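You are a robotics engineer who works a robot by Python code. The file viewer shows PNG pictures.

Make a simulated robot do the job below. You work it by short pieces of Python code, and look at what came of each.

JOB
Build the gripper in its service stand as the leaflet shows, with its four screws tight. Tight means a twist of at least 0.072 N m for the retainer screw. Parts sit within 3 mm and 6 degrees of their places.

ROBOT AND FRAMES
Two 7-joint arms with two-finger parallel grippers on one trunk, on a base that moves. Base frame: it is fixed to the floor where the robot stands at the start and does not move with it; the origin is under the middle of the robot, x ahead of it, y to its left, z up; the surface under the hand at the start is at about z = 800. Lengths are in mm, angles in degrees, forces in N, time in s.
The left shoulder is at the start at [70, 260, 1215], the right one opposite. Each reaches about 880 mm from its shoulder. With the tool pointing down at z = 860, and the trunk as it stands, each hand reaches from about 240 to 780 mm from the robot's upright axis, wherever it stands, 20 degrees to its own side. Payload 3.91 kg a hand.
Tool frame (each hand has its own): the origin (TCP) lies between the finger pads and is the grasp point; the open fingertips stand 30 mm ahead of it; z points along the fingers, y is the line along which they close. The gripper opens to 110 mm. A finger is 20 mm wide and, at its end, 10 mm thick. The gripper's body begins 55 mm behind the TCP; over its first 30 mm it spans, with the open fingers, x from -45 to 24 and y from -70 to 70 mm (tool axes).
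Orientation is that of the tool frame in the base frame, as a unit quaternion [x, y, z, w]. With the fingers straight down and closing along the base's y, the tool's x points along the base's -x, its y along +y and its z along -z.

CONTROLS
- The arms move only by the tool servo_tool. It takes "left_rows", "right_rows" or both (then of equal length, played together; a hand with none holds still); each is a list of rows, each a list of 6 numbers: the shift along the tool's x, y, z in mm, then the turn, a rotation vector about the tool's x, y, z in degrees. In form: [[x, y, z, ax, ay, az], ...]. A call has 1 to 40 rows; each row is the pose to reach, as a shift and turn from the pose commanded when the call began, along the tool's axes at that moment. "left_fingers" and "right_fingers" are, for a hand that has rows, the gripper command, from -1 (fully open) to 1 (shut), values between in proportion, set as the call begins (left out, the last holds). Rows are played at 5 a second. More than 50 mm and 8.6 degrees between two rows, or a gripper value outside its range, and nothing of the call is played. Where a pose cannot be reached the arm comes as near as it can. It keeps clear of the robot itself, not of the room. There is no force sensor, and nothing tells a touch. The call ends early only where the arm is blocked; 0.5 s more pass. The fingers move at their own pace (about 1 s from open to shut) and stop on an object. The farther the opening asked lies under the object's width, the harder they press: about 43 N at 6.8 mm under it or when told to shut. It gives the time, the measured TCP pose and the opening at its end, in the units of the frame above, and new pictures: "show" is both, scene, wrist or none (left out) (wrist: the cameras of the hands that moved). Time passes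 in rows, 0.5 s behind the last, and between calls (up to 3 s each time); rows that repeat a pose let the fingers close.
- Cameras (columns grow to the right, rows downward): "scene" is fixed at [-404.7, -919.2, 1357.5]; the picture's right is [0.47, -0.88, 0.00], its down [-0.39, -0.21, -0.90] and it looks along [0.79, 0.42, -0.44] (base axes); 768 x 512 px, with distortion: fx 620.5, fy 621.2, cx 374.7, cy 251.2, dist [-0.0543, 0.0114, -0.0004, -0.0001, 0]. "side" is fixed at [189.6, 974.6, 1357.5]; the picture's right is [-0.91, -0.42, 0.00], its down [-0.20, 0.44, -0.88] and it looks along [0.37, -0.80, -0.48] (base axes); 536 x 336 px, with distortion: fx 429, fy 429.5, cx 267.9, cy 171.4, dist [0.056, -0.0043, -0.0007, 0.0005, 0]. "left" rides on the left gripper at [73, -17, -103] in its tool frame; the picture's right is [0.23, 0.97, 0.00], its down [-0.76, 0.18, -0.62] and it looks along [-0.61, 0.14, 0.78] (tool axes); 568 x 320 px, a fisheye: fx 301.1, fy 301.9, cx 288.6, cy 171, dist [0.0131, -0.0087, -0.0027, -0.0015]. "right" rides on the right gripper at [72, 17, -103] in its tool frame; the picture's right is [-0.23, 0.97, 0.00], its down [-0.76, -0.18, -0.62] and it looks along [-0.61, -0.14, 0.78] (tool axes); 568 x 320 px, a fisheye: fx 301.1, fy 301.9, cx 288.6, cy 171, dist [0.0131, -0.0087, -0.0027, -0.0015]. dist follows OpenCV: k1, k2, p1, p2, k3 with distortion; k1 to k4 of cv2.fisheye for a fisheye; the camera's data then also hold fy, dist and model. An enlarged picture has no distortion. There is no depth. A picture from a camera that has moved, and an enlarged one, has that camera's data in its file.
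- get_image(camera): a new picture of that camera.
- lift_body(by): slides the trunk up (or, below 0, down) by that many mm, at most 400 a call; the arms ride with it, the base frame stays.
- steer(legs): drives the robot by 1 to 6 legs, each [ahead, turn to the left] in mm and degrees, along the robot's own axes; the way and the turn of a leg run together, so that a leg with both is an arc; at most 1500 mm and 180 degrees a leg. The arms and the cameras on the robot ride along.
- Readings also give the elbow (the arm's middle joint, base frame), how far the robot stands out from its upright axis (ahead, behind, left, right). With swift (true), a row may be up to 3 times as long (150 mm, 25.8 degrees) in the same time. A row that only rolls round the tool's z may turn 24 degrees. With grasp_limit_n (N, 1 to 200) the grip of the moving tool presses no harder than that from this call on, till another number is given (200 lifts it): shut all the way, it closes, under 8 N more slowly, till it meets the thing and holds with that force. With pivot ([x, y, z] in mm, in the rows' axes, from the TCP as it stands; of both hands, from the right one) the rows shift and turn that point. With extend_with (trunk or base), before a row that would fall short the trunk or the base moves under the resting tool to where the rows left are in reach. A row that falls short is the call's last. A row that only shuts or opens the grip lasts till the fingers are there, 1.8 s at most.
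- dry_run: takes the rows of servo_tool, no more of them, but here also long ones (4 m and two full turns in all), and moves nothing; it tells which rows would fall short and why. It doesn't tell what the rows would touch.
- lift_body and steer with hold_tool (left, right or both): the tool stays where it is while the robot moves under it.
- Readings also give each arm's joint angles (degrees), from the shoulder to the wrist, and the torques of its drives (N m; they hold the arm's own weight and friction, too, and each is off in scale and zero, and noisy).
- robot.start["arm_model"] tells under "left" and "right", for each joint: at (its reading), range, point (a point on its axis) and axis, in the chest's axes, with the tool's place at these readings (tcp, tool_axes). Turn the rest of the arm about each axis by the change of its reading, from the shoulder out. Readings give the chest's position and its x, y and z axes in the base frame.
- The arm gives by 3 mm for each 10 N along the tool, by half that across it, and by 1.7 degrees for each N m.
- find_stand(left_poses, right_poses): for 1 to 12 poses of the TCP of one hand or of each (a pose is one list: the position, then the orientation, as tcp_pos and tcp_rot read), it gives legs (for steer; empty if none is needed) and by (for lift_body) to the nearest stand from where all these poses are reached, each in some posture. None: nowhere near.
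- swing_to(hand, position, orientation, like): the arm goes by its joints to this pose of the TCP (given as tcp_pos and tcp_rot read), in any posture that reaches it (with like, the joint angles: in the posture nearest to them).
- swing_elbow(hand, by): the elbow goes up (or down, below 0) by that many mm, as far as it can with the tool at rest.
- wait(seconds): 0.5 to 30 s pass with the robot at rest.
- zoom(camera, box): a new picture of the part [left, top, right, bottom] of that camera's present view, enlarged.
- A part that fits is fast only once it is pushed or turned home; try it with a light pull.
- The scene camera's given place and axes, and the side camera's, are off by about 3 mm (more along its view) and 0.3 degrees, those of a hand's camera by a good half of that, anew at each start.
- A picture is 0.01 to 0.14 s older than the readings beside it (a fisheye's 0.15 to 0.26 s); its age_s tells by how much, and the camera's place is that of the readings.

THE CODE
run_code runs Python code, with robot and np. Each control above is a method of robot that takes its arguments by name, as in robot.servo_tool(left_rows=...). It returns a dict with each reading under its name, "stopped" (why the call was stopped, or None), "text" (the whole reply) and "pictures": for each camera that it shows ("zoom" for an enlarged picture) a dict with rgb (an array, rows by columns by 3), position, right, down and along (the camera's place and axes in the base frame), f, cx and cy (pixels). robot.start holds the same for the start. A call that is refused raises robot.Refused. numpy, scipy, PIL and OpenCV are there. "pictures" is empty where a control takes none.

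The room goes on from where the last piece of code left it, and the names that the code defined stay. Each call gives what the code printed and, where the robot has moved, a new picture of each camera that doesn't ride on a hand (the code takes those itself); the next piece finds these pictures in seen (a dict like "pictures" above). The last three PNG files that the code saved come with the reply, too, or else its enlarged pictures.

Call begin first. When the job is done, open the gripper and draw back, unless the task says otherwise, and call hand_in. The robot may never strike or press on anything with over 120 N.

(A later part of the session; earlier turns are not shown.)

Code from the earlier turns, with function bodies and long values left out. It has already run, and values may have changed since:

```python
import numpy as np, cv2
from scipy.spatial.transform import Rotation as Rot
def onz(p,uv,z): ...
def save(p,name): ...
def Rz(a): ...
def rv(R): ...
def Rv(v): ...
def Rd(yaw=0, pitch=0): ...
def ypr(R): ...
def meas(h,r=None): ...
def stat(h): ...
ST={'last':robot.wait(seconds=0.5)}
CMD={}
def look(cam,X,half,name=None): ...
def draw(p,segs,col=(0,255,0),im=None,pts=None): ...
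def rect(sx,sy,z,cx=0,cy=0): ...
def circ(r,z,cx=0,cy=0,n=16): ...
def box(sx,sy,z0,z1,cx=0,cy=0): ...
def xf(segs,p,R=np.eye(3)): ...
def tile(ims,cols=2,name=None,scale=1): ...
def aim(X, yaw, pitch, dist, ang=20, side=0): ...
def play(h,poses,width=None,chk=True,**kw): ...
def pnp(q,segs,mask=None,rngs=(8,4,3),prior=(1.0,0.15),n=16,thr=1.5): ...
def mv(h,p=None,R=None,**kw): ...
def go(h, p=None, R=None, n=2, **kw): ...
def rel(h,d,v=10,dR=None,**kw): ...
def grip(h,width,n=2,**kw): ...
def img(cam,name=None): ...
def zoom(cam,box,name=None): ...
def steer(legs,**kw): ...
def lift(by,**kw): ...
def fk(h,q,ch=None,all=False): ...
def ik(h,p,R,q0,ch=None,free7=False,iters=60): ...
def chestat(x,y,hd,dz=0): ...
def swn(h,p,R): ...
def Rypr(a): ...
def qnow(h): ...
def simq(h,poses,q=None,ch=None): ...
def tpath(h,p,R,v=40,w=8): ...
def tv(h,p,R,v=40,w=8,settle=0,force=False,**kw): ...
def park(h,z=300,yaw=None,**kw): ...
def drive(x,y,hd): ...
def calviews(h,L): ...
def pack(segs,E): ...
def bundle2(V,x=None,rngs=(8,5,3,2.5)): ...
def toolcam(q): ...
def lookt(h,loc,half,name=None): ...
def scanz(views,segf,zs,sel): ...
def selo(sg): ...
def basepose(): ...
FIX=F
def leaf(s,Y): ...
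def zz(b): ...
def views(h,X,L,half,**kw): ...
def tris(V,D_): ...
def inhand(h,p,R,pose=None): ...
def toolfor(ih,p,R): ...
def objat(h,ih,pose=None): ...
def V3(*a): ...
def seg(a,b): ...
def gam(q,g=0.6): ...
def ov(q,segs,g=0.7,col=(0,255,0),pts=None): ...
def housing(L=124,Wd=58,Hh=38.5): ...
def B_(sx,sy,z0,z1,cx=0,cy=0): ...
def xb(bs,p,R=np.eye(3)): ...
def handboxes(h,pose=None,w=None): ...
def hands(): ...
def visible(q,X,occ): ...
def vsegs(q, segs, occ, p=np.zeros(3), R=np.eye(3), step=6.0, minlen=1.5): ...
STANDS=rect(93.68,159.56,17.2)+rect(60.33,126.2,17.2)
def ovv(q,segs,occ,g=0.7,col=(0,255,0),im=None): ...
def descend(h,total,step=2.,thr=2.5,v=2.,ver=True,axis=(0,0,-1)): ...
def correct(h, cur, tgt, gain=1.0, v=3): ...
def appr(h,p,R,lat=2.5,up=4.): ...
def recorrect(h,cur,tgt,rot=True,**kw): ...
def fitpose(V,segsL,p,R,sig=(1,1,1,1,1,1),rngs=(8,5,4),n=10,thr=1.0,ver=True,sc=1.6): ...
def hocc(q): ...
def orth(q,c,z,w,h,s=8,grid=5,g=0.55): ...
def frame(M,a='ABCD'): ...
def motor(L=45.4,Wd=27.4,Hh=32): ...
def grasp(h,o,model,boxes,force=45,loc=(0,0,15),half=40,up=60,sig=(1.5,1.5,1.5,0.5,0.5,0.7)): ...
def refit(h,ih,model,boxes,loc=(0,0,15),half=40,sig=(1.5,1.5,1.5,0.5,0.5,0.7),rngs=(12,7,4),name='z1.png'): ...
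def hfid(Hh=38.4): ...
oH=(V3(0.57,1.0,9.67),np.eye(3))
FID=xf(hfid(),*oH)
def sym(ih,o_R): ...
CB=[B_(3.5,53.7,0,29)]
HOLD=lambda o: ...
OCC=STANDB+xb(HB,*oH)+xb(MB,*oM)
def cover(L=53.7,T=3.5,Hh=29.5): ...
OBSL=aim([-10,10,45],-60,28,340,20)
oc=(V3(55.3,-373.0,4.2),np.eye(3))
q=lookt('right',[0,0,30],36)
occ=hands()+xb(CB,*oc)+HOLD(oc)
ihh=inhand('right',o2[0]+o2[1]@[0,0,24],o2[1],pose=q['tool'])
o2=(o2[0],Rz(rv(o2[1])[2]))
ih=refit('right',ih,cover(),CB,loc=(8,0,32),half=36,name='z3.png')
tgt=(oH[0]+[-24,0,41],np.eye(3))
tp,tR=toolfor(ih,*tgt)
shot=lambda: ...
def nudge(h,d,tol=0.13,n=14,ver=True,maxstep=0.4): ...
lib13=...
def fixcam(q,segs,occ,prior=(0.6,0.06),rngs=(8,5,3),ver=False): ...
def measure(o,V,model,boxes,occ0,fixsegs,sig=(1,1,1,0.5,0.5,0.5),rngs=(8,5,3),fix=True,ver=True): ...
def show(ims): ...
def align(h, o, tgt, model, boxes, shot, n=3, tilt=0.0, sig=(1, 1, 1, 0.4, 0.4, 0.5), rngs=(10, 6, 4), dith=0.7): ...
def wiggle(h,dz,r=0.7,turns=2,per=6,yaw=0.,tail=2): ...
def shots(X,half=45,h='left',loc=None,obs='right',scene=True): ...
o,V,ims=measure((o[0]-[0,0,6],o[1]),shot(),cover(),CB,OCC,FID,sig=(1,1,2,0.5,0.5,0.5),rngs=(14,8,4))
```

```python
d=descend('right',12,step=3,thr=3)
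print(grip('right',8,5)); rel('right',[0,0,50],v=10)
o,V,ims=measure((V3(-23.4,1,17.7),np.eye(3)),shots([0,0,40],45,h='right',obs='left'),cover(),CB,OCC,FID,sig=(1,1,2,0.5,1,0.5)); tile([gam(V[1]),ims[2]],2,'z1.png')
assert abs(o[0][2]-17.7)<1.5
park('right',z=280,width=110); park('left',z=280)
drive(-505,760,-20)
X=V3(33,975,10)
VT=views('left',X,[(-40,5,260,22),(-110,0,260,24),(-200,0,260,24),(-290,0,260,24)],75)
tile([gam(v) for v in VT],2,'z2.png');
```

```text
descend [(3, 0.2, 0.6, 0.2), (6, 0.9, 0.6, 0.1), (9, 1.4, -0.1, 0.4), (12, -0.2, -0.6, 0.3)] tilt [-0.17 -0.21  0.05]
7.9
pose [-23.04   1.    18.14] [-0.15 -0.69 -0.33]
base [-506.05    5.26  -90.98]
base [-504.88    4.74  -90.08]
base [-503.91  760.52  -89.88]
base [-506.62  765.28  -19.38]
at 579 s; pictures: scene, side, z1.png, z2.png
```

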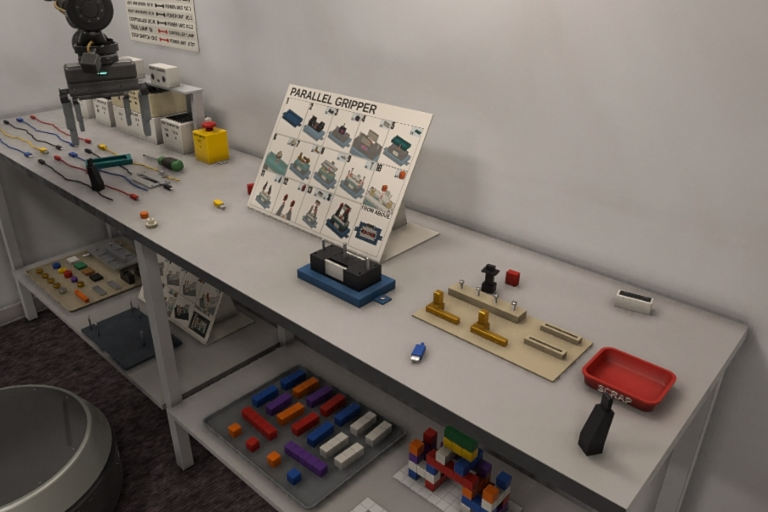

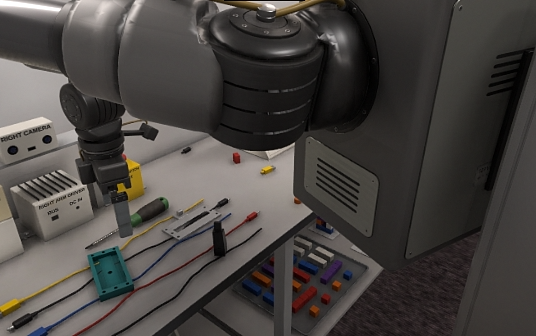

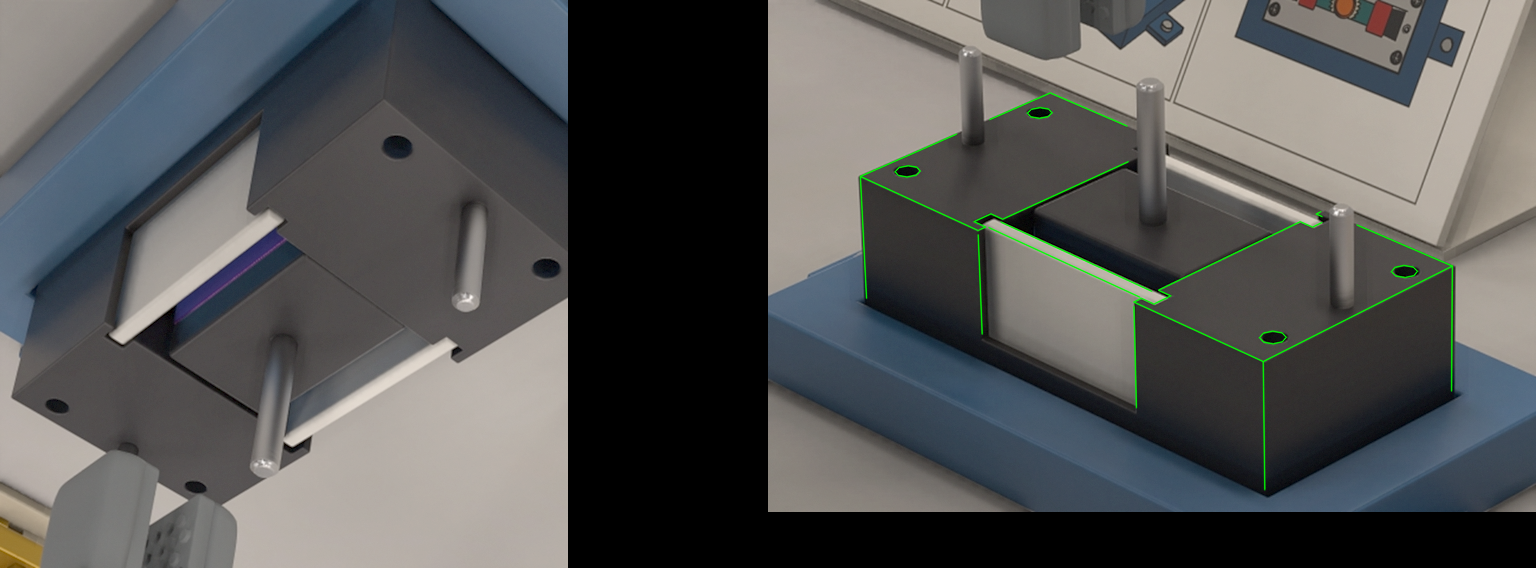

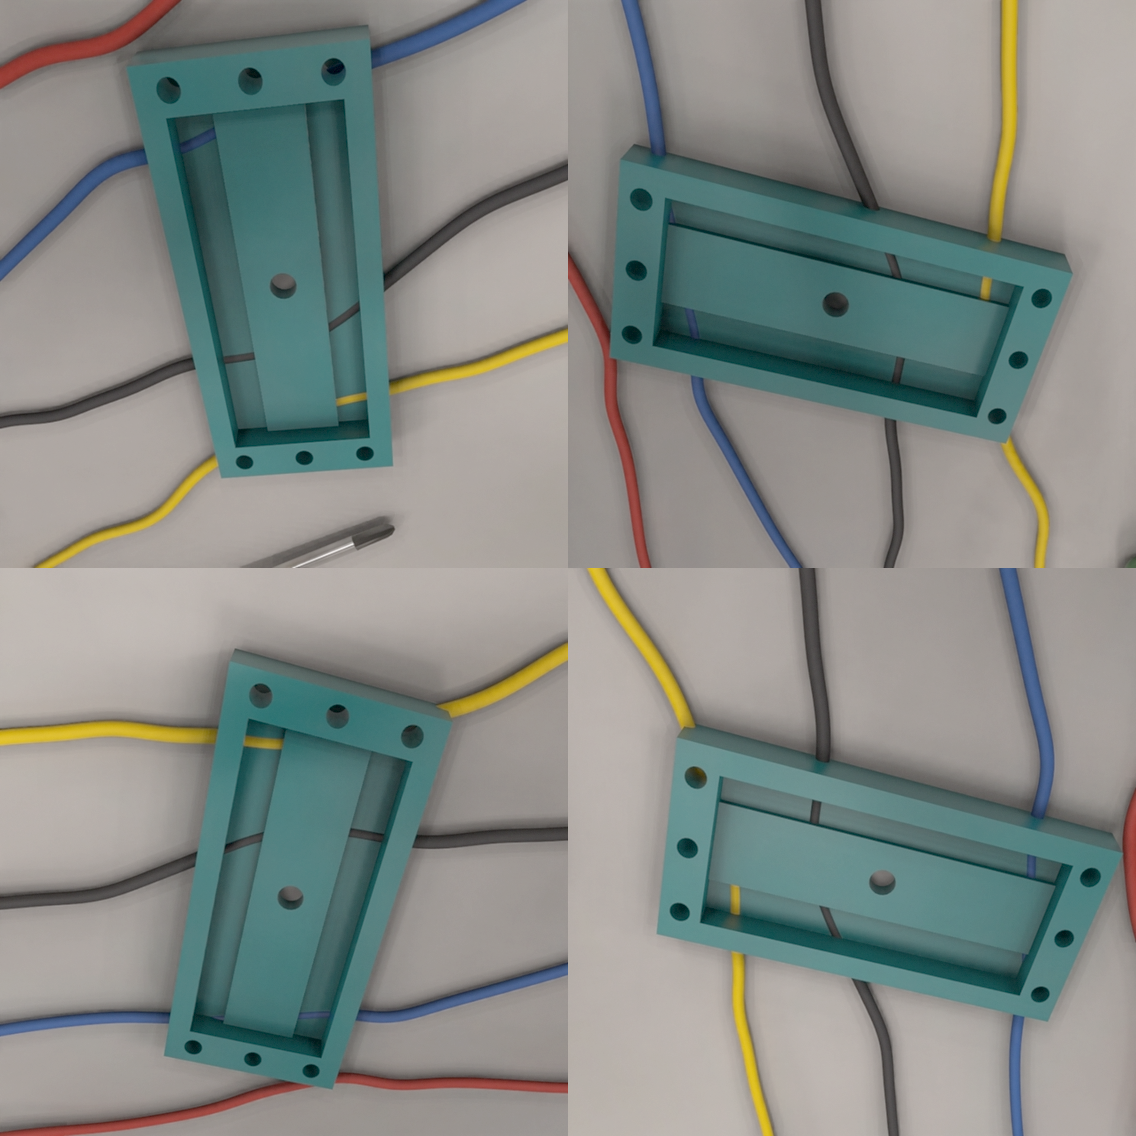

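```python
T=tris(VT,dict(A=[(128,67),(42,358),(332,521),(553,281)],B=[(372,44),(53,159),(164,488),(480,454)],C=[(221,478),(437,443),(451,149),(110,170)],D=[(393,465),(504,272),(231,98),(89,366)],
 iA=[(166,118),(85,344),(321,490),(494,285)],iB=[(344,99),(99,198),(191,463),(451,423)],iC=[(234,447),(407,417),(411,194),(153,208)],iD=[(370,438),(456,286),(247,151),(132,355)],
 pN=[(250,81),(68,270),(252.5,491),(495.5,370)],pF=[(304.5,458),(450.5,360),(338,148),(119,280)],hA=[(168.5,90),(63.5,334.5),(311,503),(521.5,309)],hD=[(365,453.5),(473.5,298),(261,128),(111.5,344)],
 ctr=[(283.5,286),(267.5,305),(290.5,329),(314.5,314)],sC=[(268,431),(409,375),None,None],sD=[(338,426),(438,305),None,None],sB=[None,(103,224),(224,452),None],sA=[None,(96,302),(292,468),None],
 Bb=[(369,25),(67,143),None,None],Cb=[None,None,(446,136),(120,156)],Db=[None,(496,254),(234,81),None],fl=[(237,430),None,None,None][:0]+[None,(93,333),(323,472),None]))
tc,ty=frame(T)
```

```text
A [-41.79 971.64  14.33] [0.65, 0.62, 0.33, 0.35]
B [ -20.59 1025.69   15.63] [0.64, 0.8, 0.86, 1.11]
C [ 73.56 927.52  14.64] [0.34, 0.35, 0.59, 0.94]
D [ 93.63 981.4   15.5 ] [0.19, 1.14, 1.23, 0.26]
iA [-27.81 973.11  12.69] [0.47, 0.28, 1.81, 2.24]
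iB [ -12.35 1014.57   14.08] [0.52, 0.97, 0.69, 0.54]
iC [ 64.34 938.31  15.18] [0.39, 0.67, 0.15, 0.55]
iD [ 80.44 979.3   15.5 ] [0.13, 0.9, 0.56, 0.56]
pN [-25.94 996.69  14.8 ] [0.19, 0.69, 0.46, 0.62]
pF [ 78.3  956.46  15.33] [0.2, 0.76, 0.67, 0.55]
hA [-33.12 978.09  14.89] [0.26, 0.67, 0.48, 0.57]
hD [ 85.39 975.09  15.4 ] [0.18, 0.77, 0.76, 0.52]
ctr [ 26.22 976.53   6.62] [0.28, 0.73, 0.52, 0.76]
sC [ 66.9  949.05   8.98] [0.45, 0.45]
sD [ 76.96 969.77   6.4 ] [0.44, 0.44]
sB [ -15.16 1004.84    5.58] [0.42, 0.42]
sA [-23.31 983.14   6.91] [0.5, 0.5]
Bb [ -20.53 1025.74   -1.52] [0.29, 0.29]
Cb [ 73.29 927.74   0.69] [0.76, 0.76]
Db [ 94.2  981.16   0.95] [0.57, 0.57]
fl [-27.42 973.07   5.38] [0.34, 0.34]
centre [ 26.2  976.56  15.03] yaw -21.0638004376163
  A [-61.68 -29.03  14.33]
  B [-61.32  29.03  15.63]
  C [ 61.82 -28.75  14.64]
  D [61.18 28.75 15.5 ]
  iA [-49.17 -22.63  12.69]
  iB [-49.64  21.61  14.08]
  iC [ 49.34 -21.99  15.18]
  iD [49.63 22.05 15.5 ]
  pN [-55.89   0.05  14.8 ]
  pF [55.84 -0.04 15.33]
  hA [-55.91 -19.9   14.89]
  hD [55.76 19.9  15.4 ]
  ctr [ 0.03 -0.02  6.62]
  sC [ 47.86 -11.05   8.98]
  sD [49.8 11.9  6.4]
  sB [-48.76  11.53   5.58]
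  sA [-48.57 -11.65   6.91]
  Bb [-61.28  29.1   -1.52]
  Cb [ 61.49 -28.63   0.69]
  Db [61.8  28.73  0.95]
  fl [-48.79 -22.53   5.38]
at 579 s; pictures: none, as the robot has not moved
```

```python
TH=15.
def tray():
    s=box(57.6,123.3,0.2,TH)+rect(44.2,99,TH)
    for y in(-55.9,55.9):
        for x in(-19.9,0,19.9): s+=circ(3.1,TH,x,y,8)
    return s+circ(3.6,6.3,0,0,8)
TB=[B_(57.6,123.3,0,4.5),B_(6.7,123.3,0,TH,25.45),B_(6.7,123.3,0,TH,-25.45),B_(57.6,12.15,0,TH,0,55.575),B_(57.6,12.15,0,TH,0,-55.575),B_(23.2,99,0,6.3)]
ot=(np.r_[tc[:2],0.],Rz(ty+90))
tv('left',np.r_[tc[:2],120],Rd(ty-180),width=80,settle=1)
mv('left',np.r_[tc[:2],34],Rd(ty-180),v=15); go('left',np.r_[tc[:2],34],Rd(ty-180),n=1); stat('left')
q=lookt('left',[15,0,20],62); occ=hands()+xb(TB,*ot)
o2=fitpose([q],vsegs(q,tray(),occ,*ot),*ot,sig=(1.5,1.5,1.5,0.1,0.1,1),rngs=(10,6,4),n=5); print(o2[0],rv(o2[1]),inhand('left',*o2,pose=q['tool'])[0])
save(ov(q,xf(tray(),*o2)),'z1.png')
```

```text
left p [ 26.58 976.97  33.6 ] ypr [159.07   0.07   0.14] w 79.7 q [89.3, 52.4, -123.4, 109.6, -57.8, -11.1, -37.4] dcmd [ 0.38  0.41 -0.4 ]
fit d [-1.13  0.24 -0.08  0.02  0.02 -0.11] n 299 med 0.45 inl 0.83
[ 25.07 976.8   -0.08] [ 0.03  0.01 68.83] [-1.51  0.69 33.58]
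at 587 s; pictures: scene, side, z1.png
```

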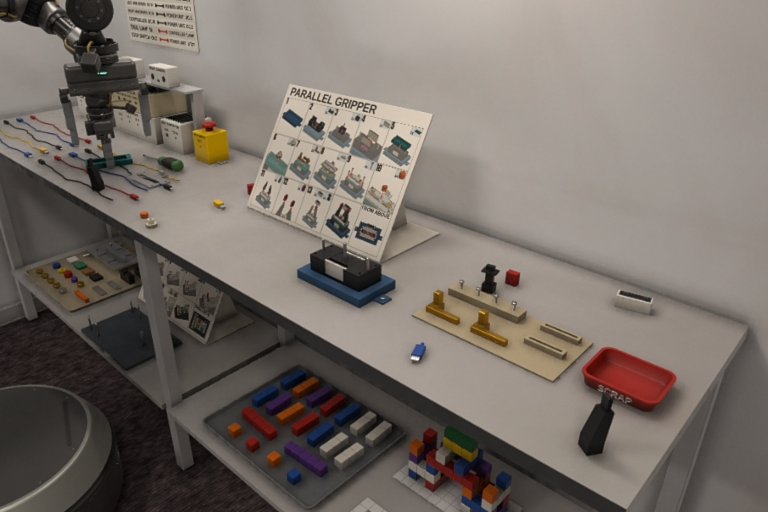

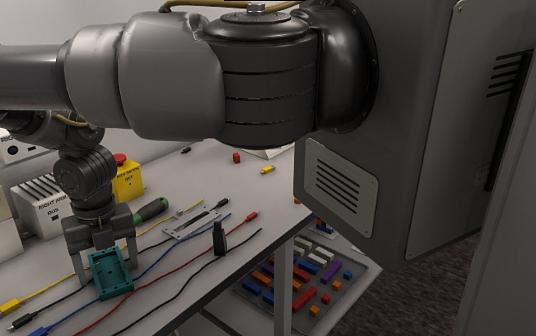

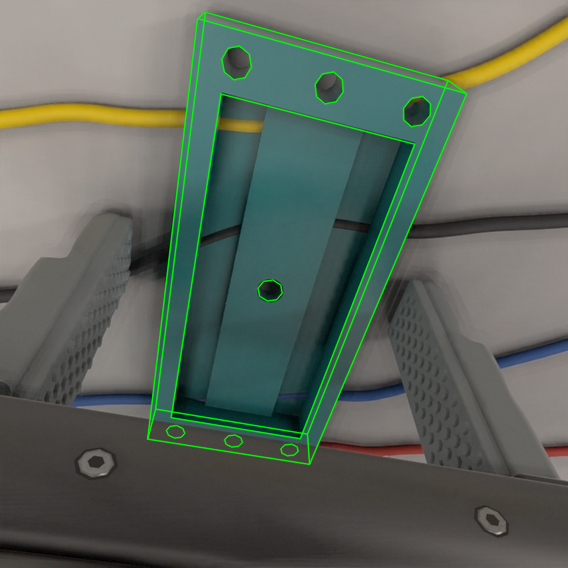

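```python
ih=grasp('left',o2,tray(),TB,loc=(15,0,20),half=62,up=90)
import shutil; shutil.copy('z1.png','z3.png')
park('left',z=280); drive(-510,0,0)
def flip(ih,yaw):
    # choose the 180-degree twin of the part so that the hand ends near this yaw
    c=[(abs((ypr((ih[1]@Rz(a)).T)[0]-yaw+180)%360-180),a) for a in(0,180)]
    return (ih[0],ih[1]@Rz(min(c)[1]))
ih=flip(ih,-90)
tgt=(V3(0.57,1.0,84.5),np.eye(3)); tp,tR=toolfor(ih,*tgt); print(tp,ypr(tR))
tv('left',tp+[0,0,50],tR); go('left',tp,tR)
OBS=aim([0,-10,55],50,30,340,20); print(OBS[0]); tv('right',*OBS); stat('right')
shot=lambda: shots([0,-15,65],55,h='left',loc=[25,0,45],obs='right')
o,V,ims=measure(objat('left',ih),shot(),tray(),TB,OCC,FID,sig=(1,1,1,0.5,0.5,0.5)); show(ims)
```

```text
width 56.9
fit d [ 0.67  0.18  0.34 -0.18  0.18 -0.4 ] n 275 med 0.38 inl 0.84
in hand [-0.64  0.18 33.92] [89.84 -0.03  0.22] w 56.9
base [-502.97  759.32  -89.98]
base [-501.09   -2.95  -89.48]
base [-498.61   -5.29    2.82]
[  0.41   1.78 118.42] [-90.16   0.22  -0.03]
[ -94.23 -122.3   220.35]
Traceback (most recent call last):
  File "code73", line 12, in <module>
    OBS=aim([0,-10,55],50,30,340,20); print(OBS[0]); tv('right',*OBS); stat('right')
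                                                     ~~^^^^^^^^^^^^^^
RuntimeError: path bad: m7 25 margin -2 err 0.0 q [ 109.   33. -114.  146.  -54.  -28.  147.]
at 615 s; pictures: scene, side, z1.png, z3.png
```

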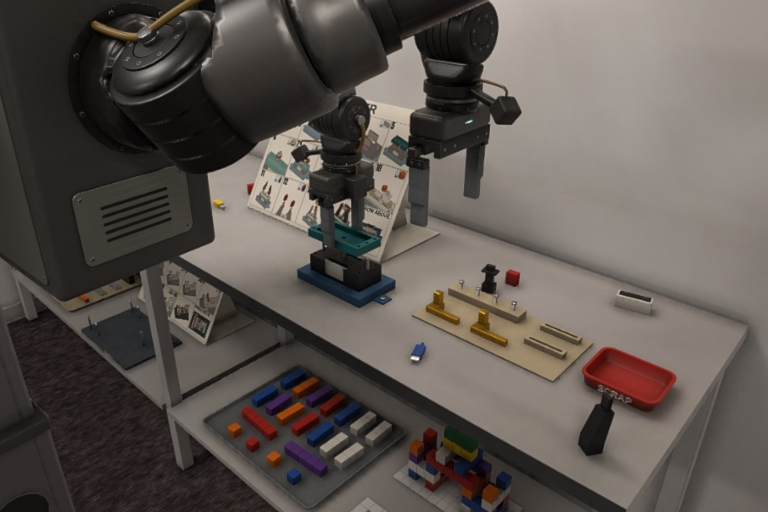

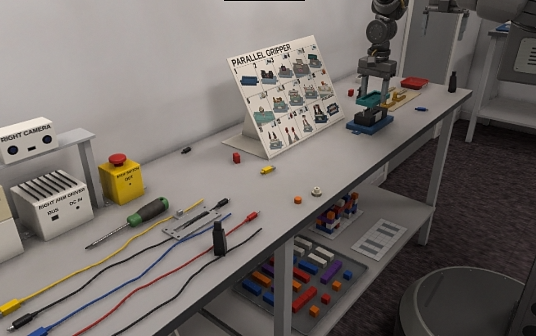

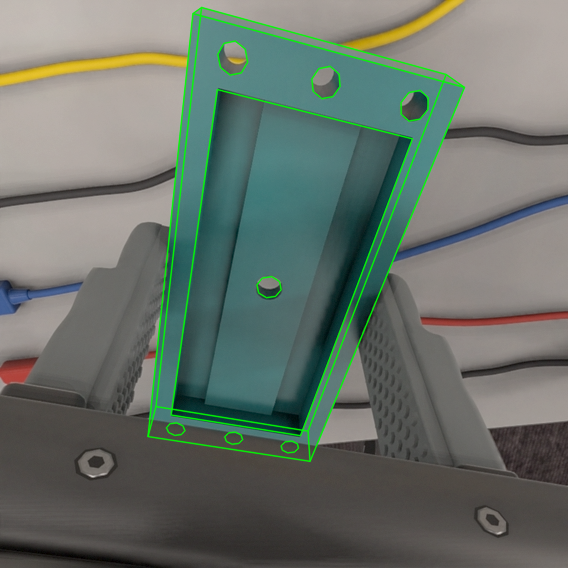

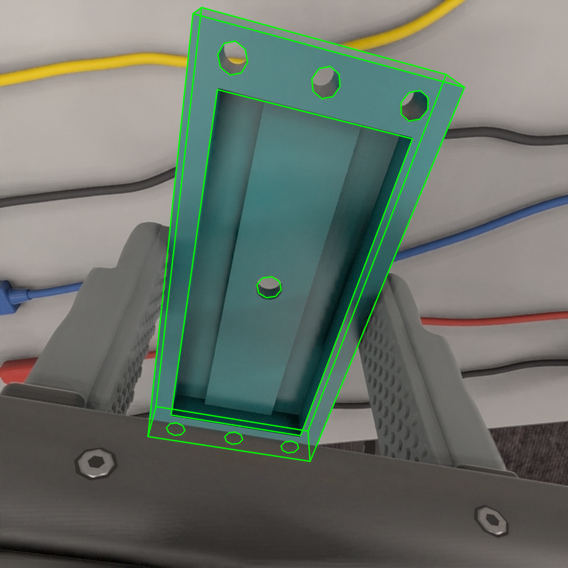

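```python
def observe(h,X,cands):
    for a in cands:
        p,R=aim(X,*a); m7,mm,em,q,ps=tpath(h,p,R)
        if m7>3 and mm>2 and em<1:
            tv(h,p,R); print('observer',a,p); return p,R
    raise RuntimeError('no observer pose')
observe('right',[0,-10,55],[(60,32,330,20),(70,32,330,20),(80,32,330,20),(90,32,330,20)])
shot=lambda: shots([0,-15,65],55,h='left',loc=[25,0,45],obs='right')
o,V,ims=measure(objat('left',ih),shot(),tray(),TB,OCC,FID,sig=(1,1,1,0.5,0.5,0.5))
pins=sum([circ(2.4,69.6,0.57,1+y,8) for y in(-56,56)],[])+circ(2.9,79.8,0.7,1.3,8)
show([draw(v,pins,(255,0,255),im) for v,im in zip(V,ims)])
```

```text
observer (60, 32, 330, 20) [ -72.2  -135.06  208.97]
pose [-0.6   1.71 84.36] [-0.2  -0.06 -0.19]
at 617 s; pictures: scene, side, z1.png, z2.png
```

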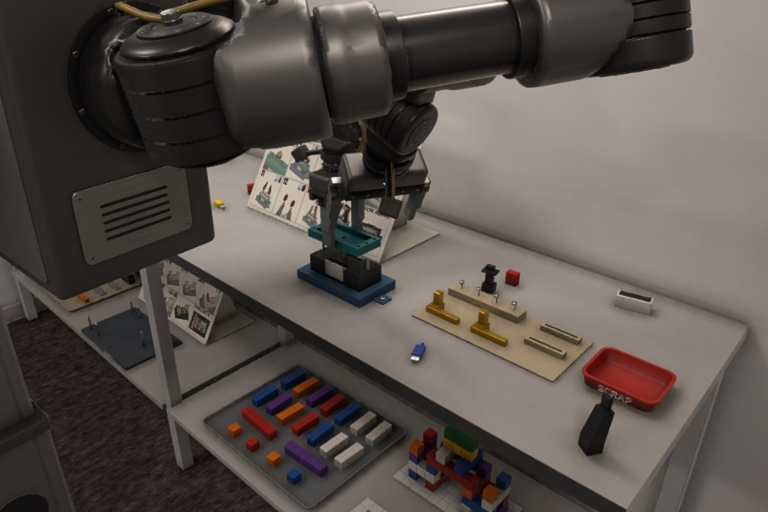

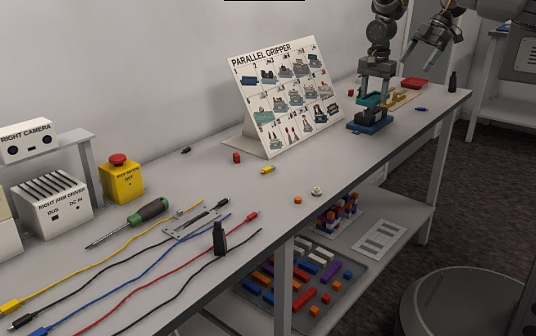

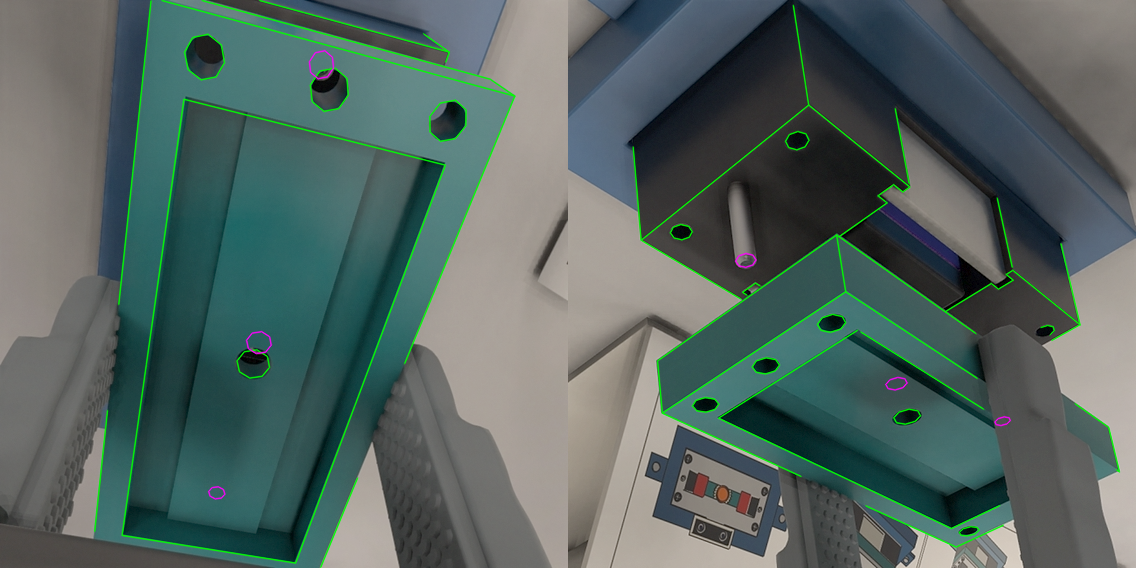

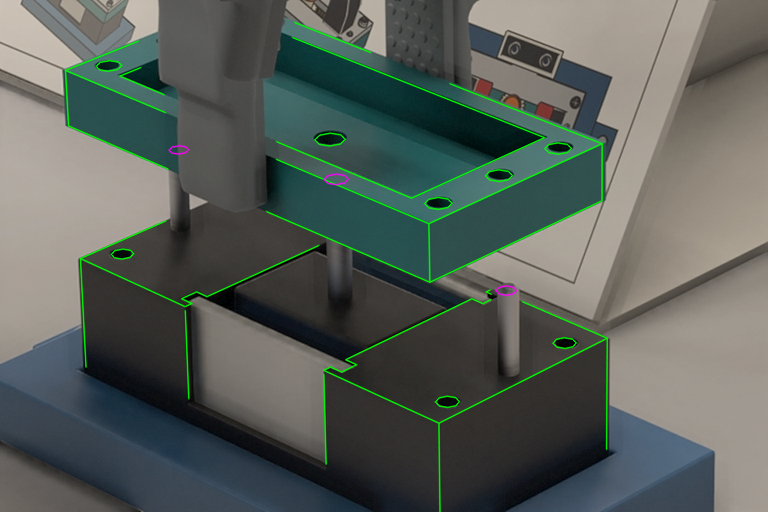

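```python
tgt=(V3(0.6,1.1,83.5),np.eye(3))
o=align('left',o,tgt,tray(),TB,shot,n=3,tilt=1)
dv=wiggle('left',6,r=0.5)
if dv[2]<2.2:
    rel('left',[0,0,-4.5],v=2)
    o,V,ims=measure((o[0]-[0,0,10.5],o[1]),shot(),tray(),TB,OCC,FID,sig=(1,1,2,0.5,0.5,0.5),rngs=(14,8,4)); show(ims)
```

```text
pose [-0.61  1.71 84.36] [-0.21 -0.1  -0.2 ]
pose [-0.06 -0.42 84.51] [-0.44 -0.28  0.  ]
pose [ 1.28  1.43 85.44] [0.25 0.26 0.31]
ALIGN scatter [0.64 0.42 0.28] tilt left [ 0. -0. -0.]
wiggle dev [-0.84  1.84  0.48] [0.07 0.25 0.18]
pose [ 1.02  1.81 72.78] [0.26 0.23 0.33]
at 625 s; pictures: scene, side, z1.png, z2.png
```

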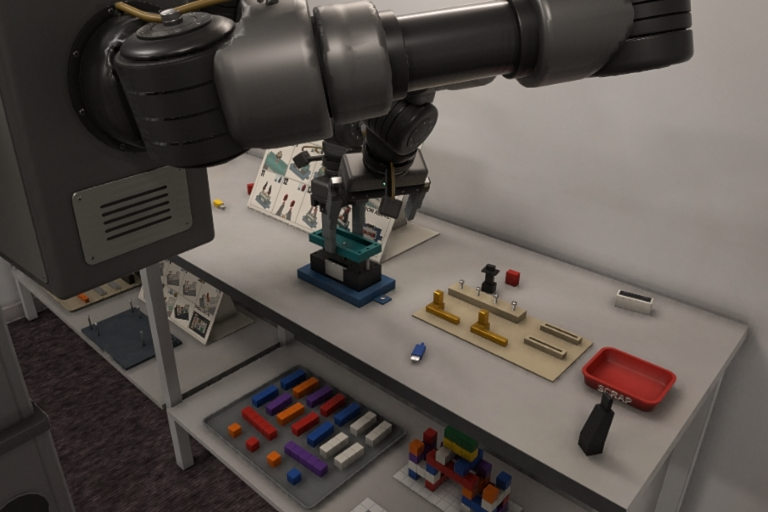

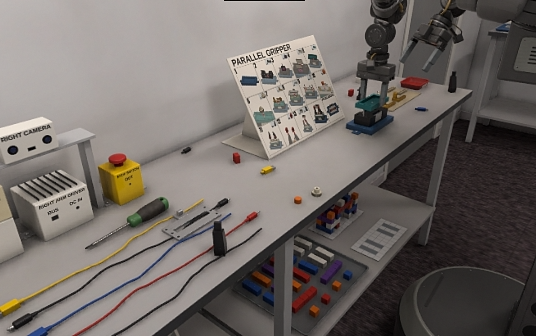

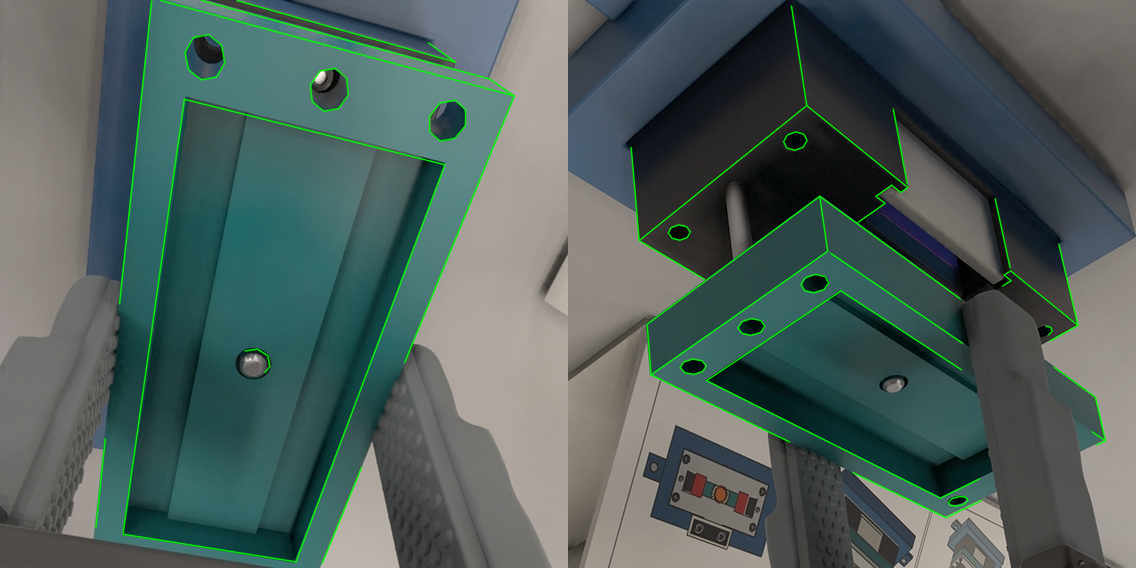

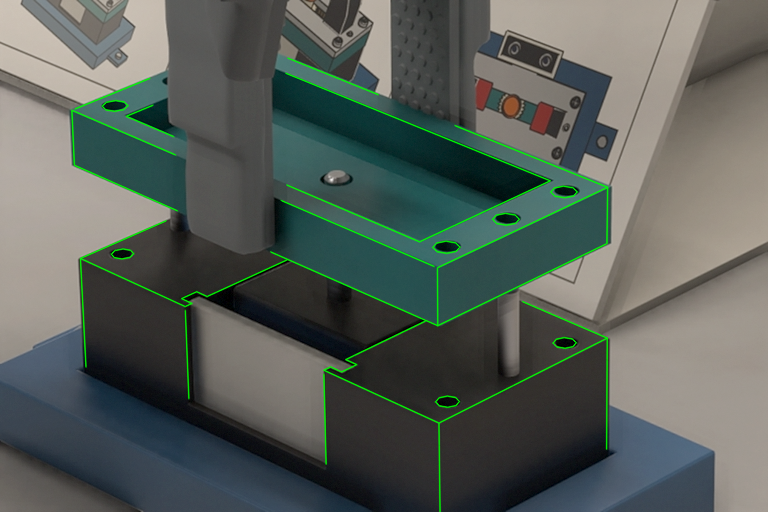

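```python
rel('left',[-0.3,-0.45,0],dR=Rv([-0.15,-0.15,-0.25]),v=1)
dv=wiggle('left',6,r=0.45)
if dv[2]<2.2:
    d=descend('left',23,step=3,thr=2.8)
o,V,ims=measure(objat('left',ih),shot(),tray(),TB,OCC,FID,sig=(1,1,2,0.5,0.5,0.5),rngs=(14,8,4)); show(ims)
```

```text
wiggle dev [-0.38  1.3   0.38] [-0.2  -0.14 -0.14]
descend [(3, -1.4, 0.6, -0.6), (6, -2.0, 1.2, 1.2), (9, -1.1, -0.6, -0.1), (12, -1.4, 1.5, -0.4), (15, -0.9, 0.8, -0.8), (18, -1.8, 0.3, -0.6), (21, -1.9, 0.2, 2.1), (23, -1.8, 0.1, 4.1)] tilt [ 0.01  0.13 -0.14]
pose [ 1.06  1.12 48.09] [ 0.2   0.22 -0.48]
at 634 s; pictures: scene, side, z1.png, z2.png
```

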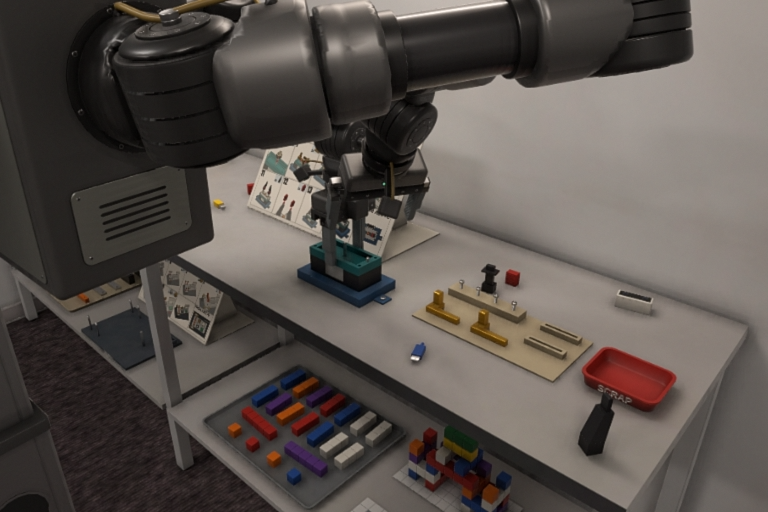

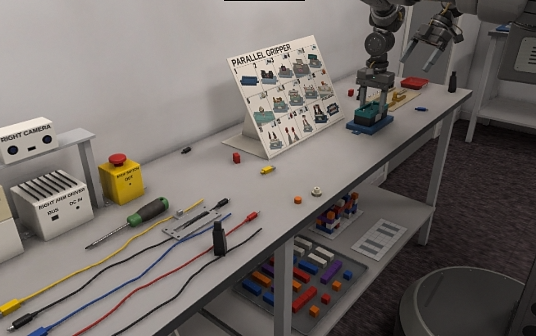

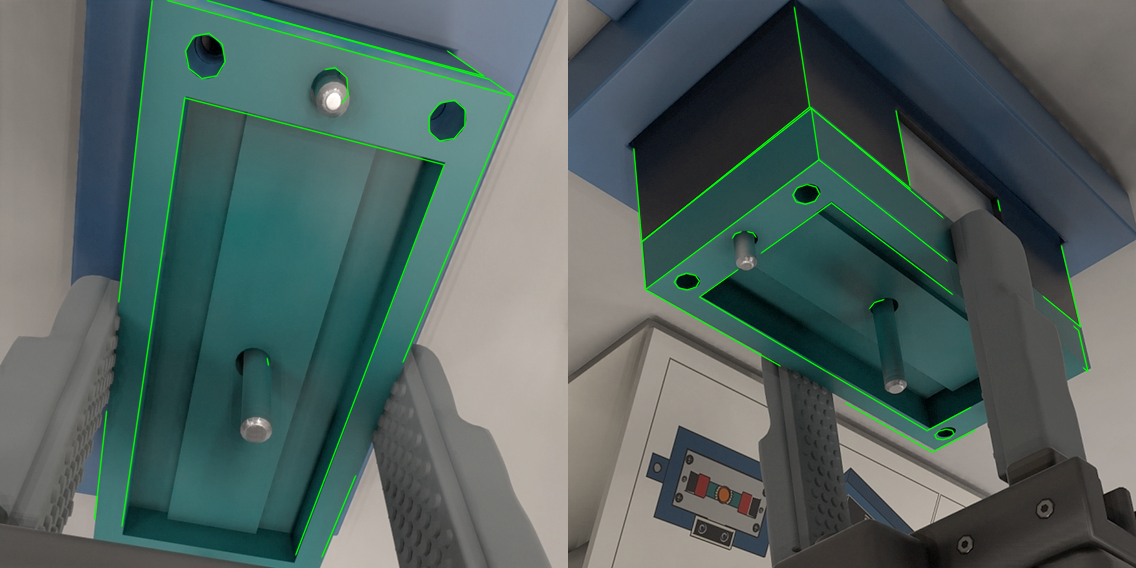

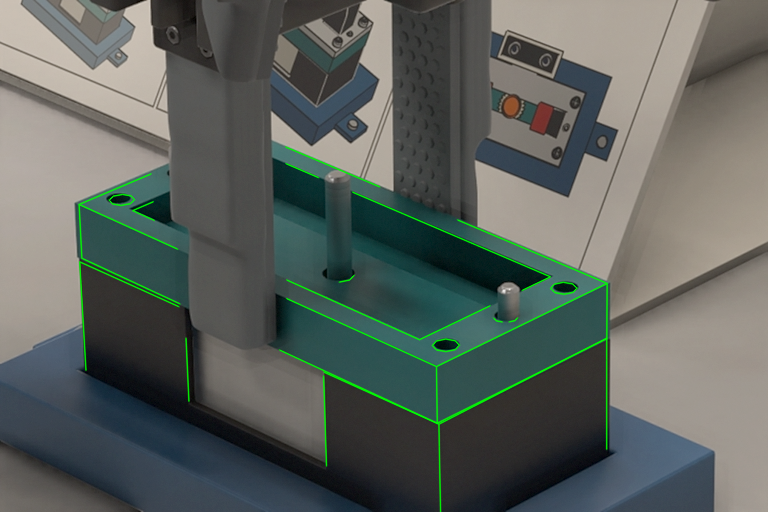

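```python
rel('left',[0,0,4],v=2); print(grip('left',80,5)); rel('left',[0,0,70],v=15)
grip('left',110); park('left',z=280)
VS=views('right',[0,0,55],[(90,0,230,22),(30,8,230,22),(180,0,230,22),(270,0,230,22)],82)
park('right',z=280)
def stackfit(V,o,model,boxes,occ0,sig=(1,1,1,0.3,0.3,0.5)):
    V=[fixcam(q,STANDS,hocc(q)+xb(boxes,*o)+occ0,prior=(0.5,0.05)) for q in V]
    o=fitpose(V,[vsegs(q,model,hocc(q)+xb(boxes,*o)+occ0,*o) for q in V],*o,n=5,sig=sig); print(o[0],rv(o[1]))
    V=[fixcam(q,xf(model,*o),hocc(q)+xb(boxes,*o)+occ0,prior=(0.5,0.05)) for q in V]
    return o,V
oT,VS=stackfit(VS,(V3(0.8,1.1,48.1),np.eye(3)),tray(),TB,OCC)
tile([ovv(v,xf(tray(),*oT),hocc(v)+OCC+xb(TB,*oT)) for v in VS],2,'z1.png')
X=V3(-114,491,8)
VP=views('left',X,[(-30,5,200,22),(-120,0,200,24),(-210,0,200,24),(-280,0,200,24)],25)
tile([gam(v,0.9) for v in VP],2,'z2.png');
```

```text
79.9
fit d [-0.37 -0.37  0.07 -0.01 -0.   -0.37] n 1538 med 0.35 inl 0.93
[ 0.43  0.73 48.17] [-0.01 -0.   -0.37]
at 676 s; pictures: scene, side, z1.png, z2.png
```

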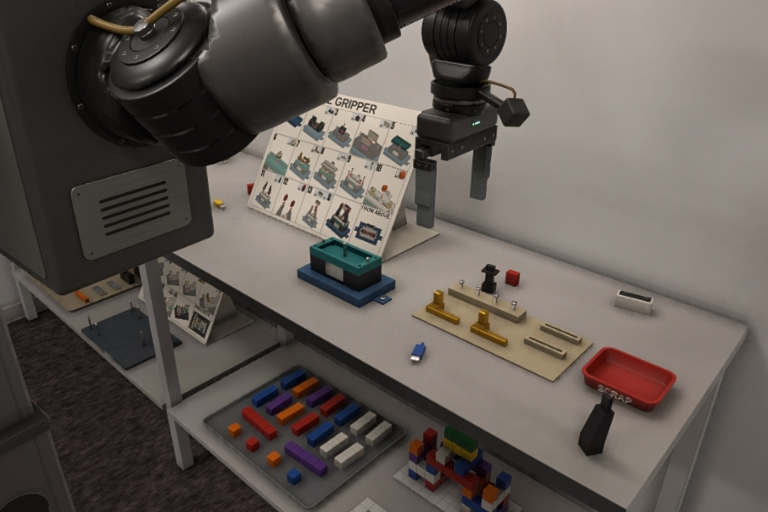

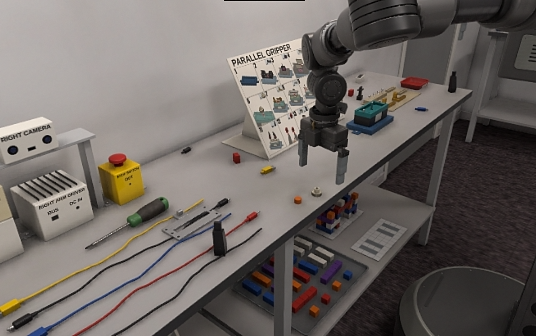

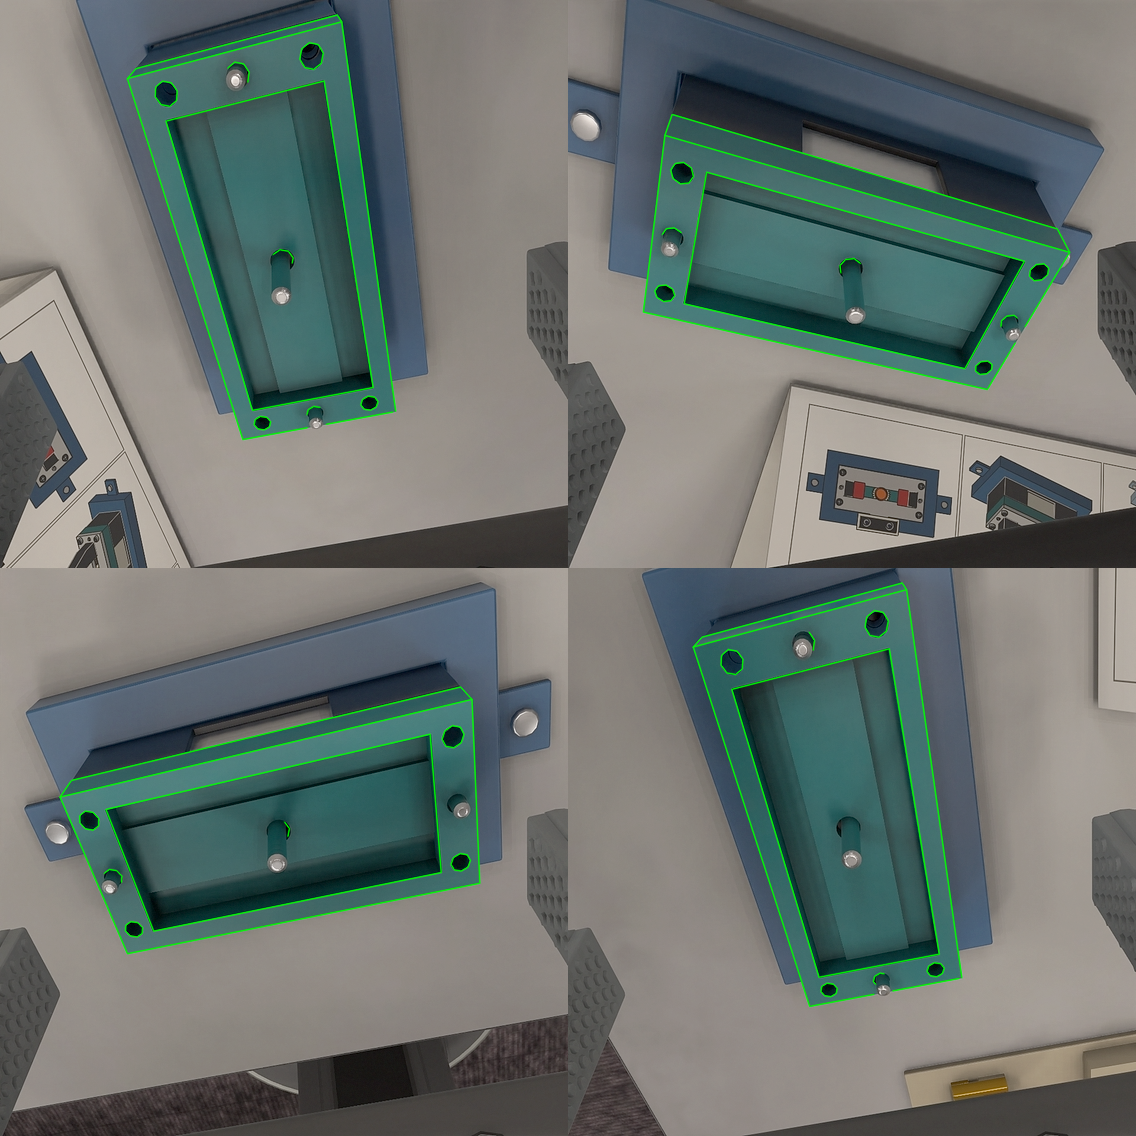

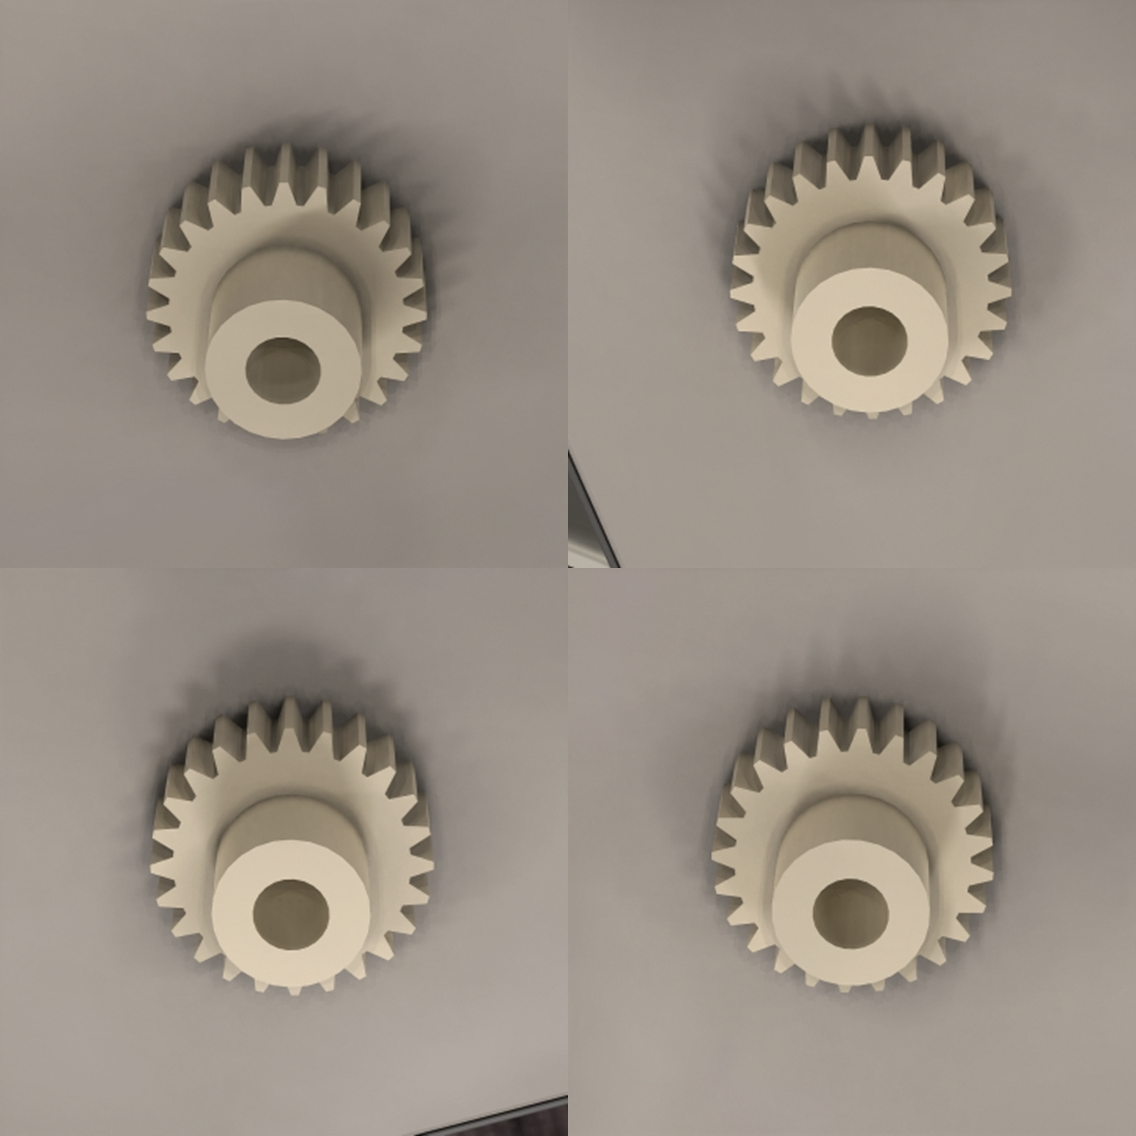

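```python
P=tris(VP,dict(top=[(283,370),(301.5,341),(291,346),(282.5,345)]))
Sh=tris(VS,dict(shaft=[(281,296),(287,316),(277,296),(284,291)],pinR=[(235,81),(102,249),(462,242),(316,423)],pinL=[(317,424),(446,335),(110,319),(233,81)]))
v=VP[1]; zt=P['top'][2]
print('hub',np.linalg.norm(onz(v,(224,341),zt)-onz(v,(380,341),zt)),'bore',np.linalg.norm(onz(v,(264,341),zt)-onz(v,(340,341),zt)))
for z in(6,7,8,9,10): print(z,[((onz(v,a,z)+onz(v,b,z))/2)[:2] for v,a,b in[(VP[1],(162,293),(444,290)),(VP[2],(150,301),(434,295)),(VP[0],(147,315),(427,314))]],np.linalg.norm(onz(VP[1],(162,293),z)-onz(VP[1],(444,290),z)))
print(tris(VP,dict(tt=[(283,184),None,(434,295)][:0]+[(283,184),(162,293),None,None],tb=[(286,142),(165,256),None,None])))
park('left',z=280)
X=V3(15,-215,15)
VK=views('right',X,[(20,5,210,22),(100,0,210,24),(190,0,210,24),(280,0,210,24)],45)
tile([gam(v,0.9) for v in VK],2,'z2.png');
```

```text
top [-112.56  490.48   18.58] [0.46, 0.56, 0.16, 0.8]
shaft [ 1.2   1.19 80.25] [0.13, 0.05, 0.27, 0.32]
pinR [  0.44 -55.16  70.13] [0.18, 0.37, 0.15, 0.34]
pinL [ 0.59 56.42 70.29] [0.28, 0.23, 0.44, 0.04]
hub 13.732556215462276 bore 6.690219625281037
6 [array([-112.41,  489.73]), array([-113.53,  490.74]), array([-110.82,  489.67])] 26.237430598621987
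7 [array([-112.27,  490.17]), array([-113.11,  490.6 ]), array([-111.33,  489.86])] 26.09462663891399
8 [array([-112.12,  490.61]), array([-112.68,  490.45]), array([-111.85,  490.05])] 25.95182267920598
9 [array([-111.98,  491.06]), array([-112.26,  490.31]), array([-112.36,  490.24])] 25.80901871949794
10 [array([-111.83,  491.5 ]), array([-111.84,  490.17]), array([-112.88,  490.43])] 25.66621475978994
tt [-124.42  493.93    8.27] [0.39, 0.39]
tb [-124.6   494.01    0.21] [0.38, 0.38]
{'tt': array([-124.42,  493.93,    8.27]), 'tb': array([-124.6 ,  494.01,    0.21])}
at 696 s; pictures: scene, side, z2.png
```

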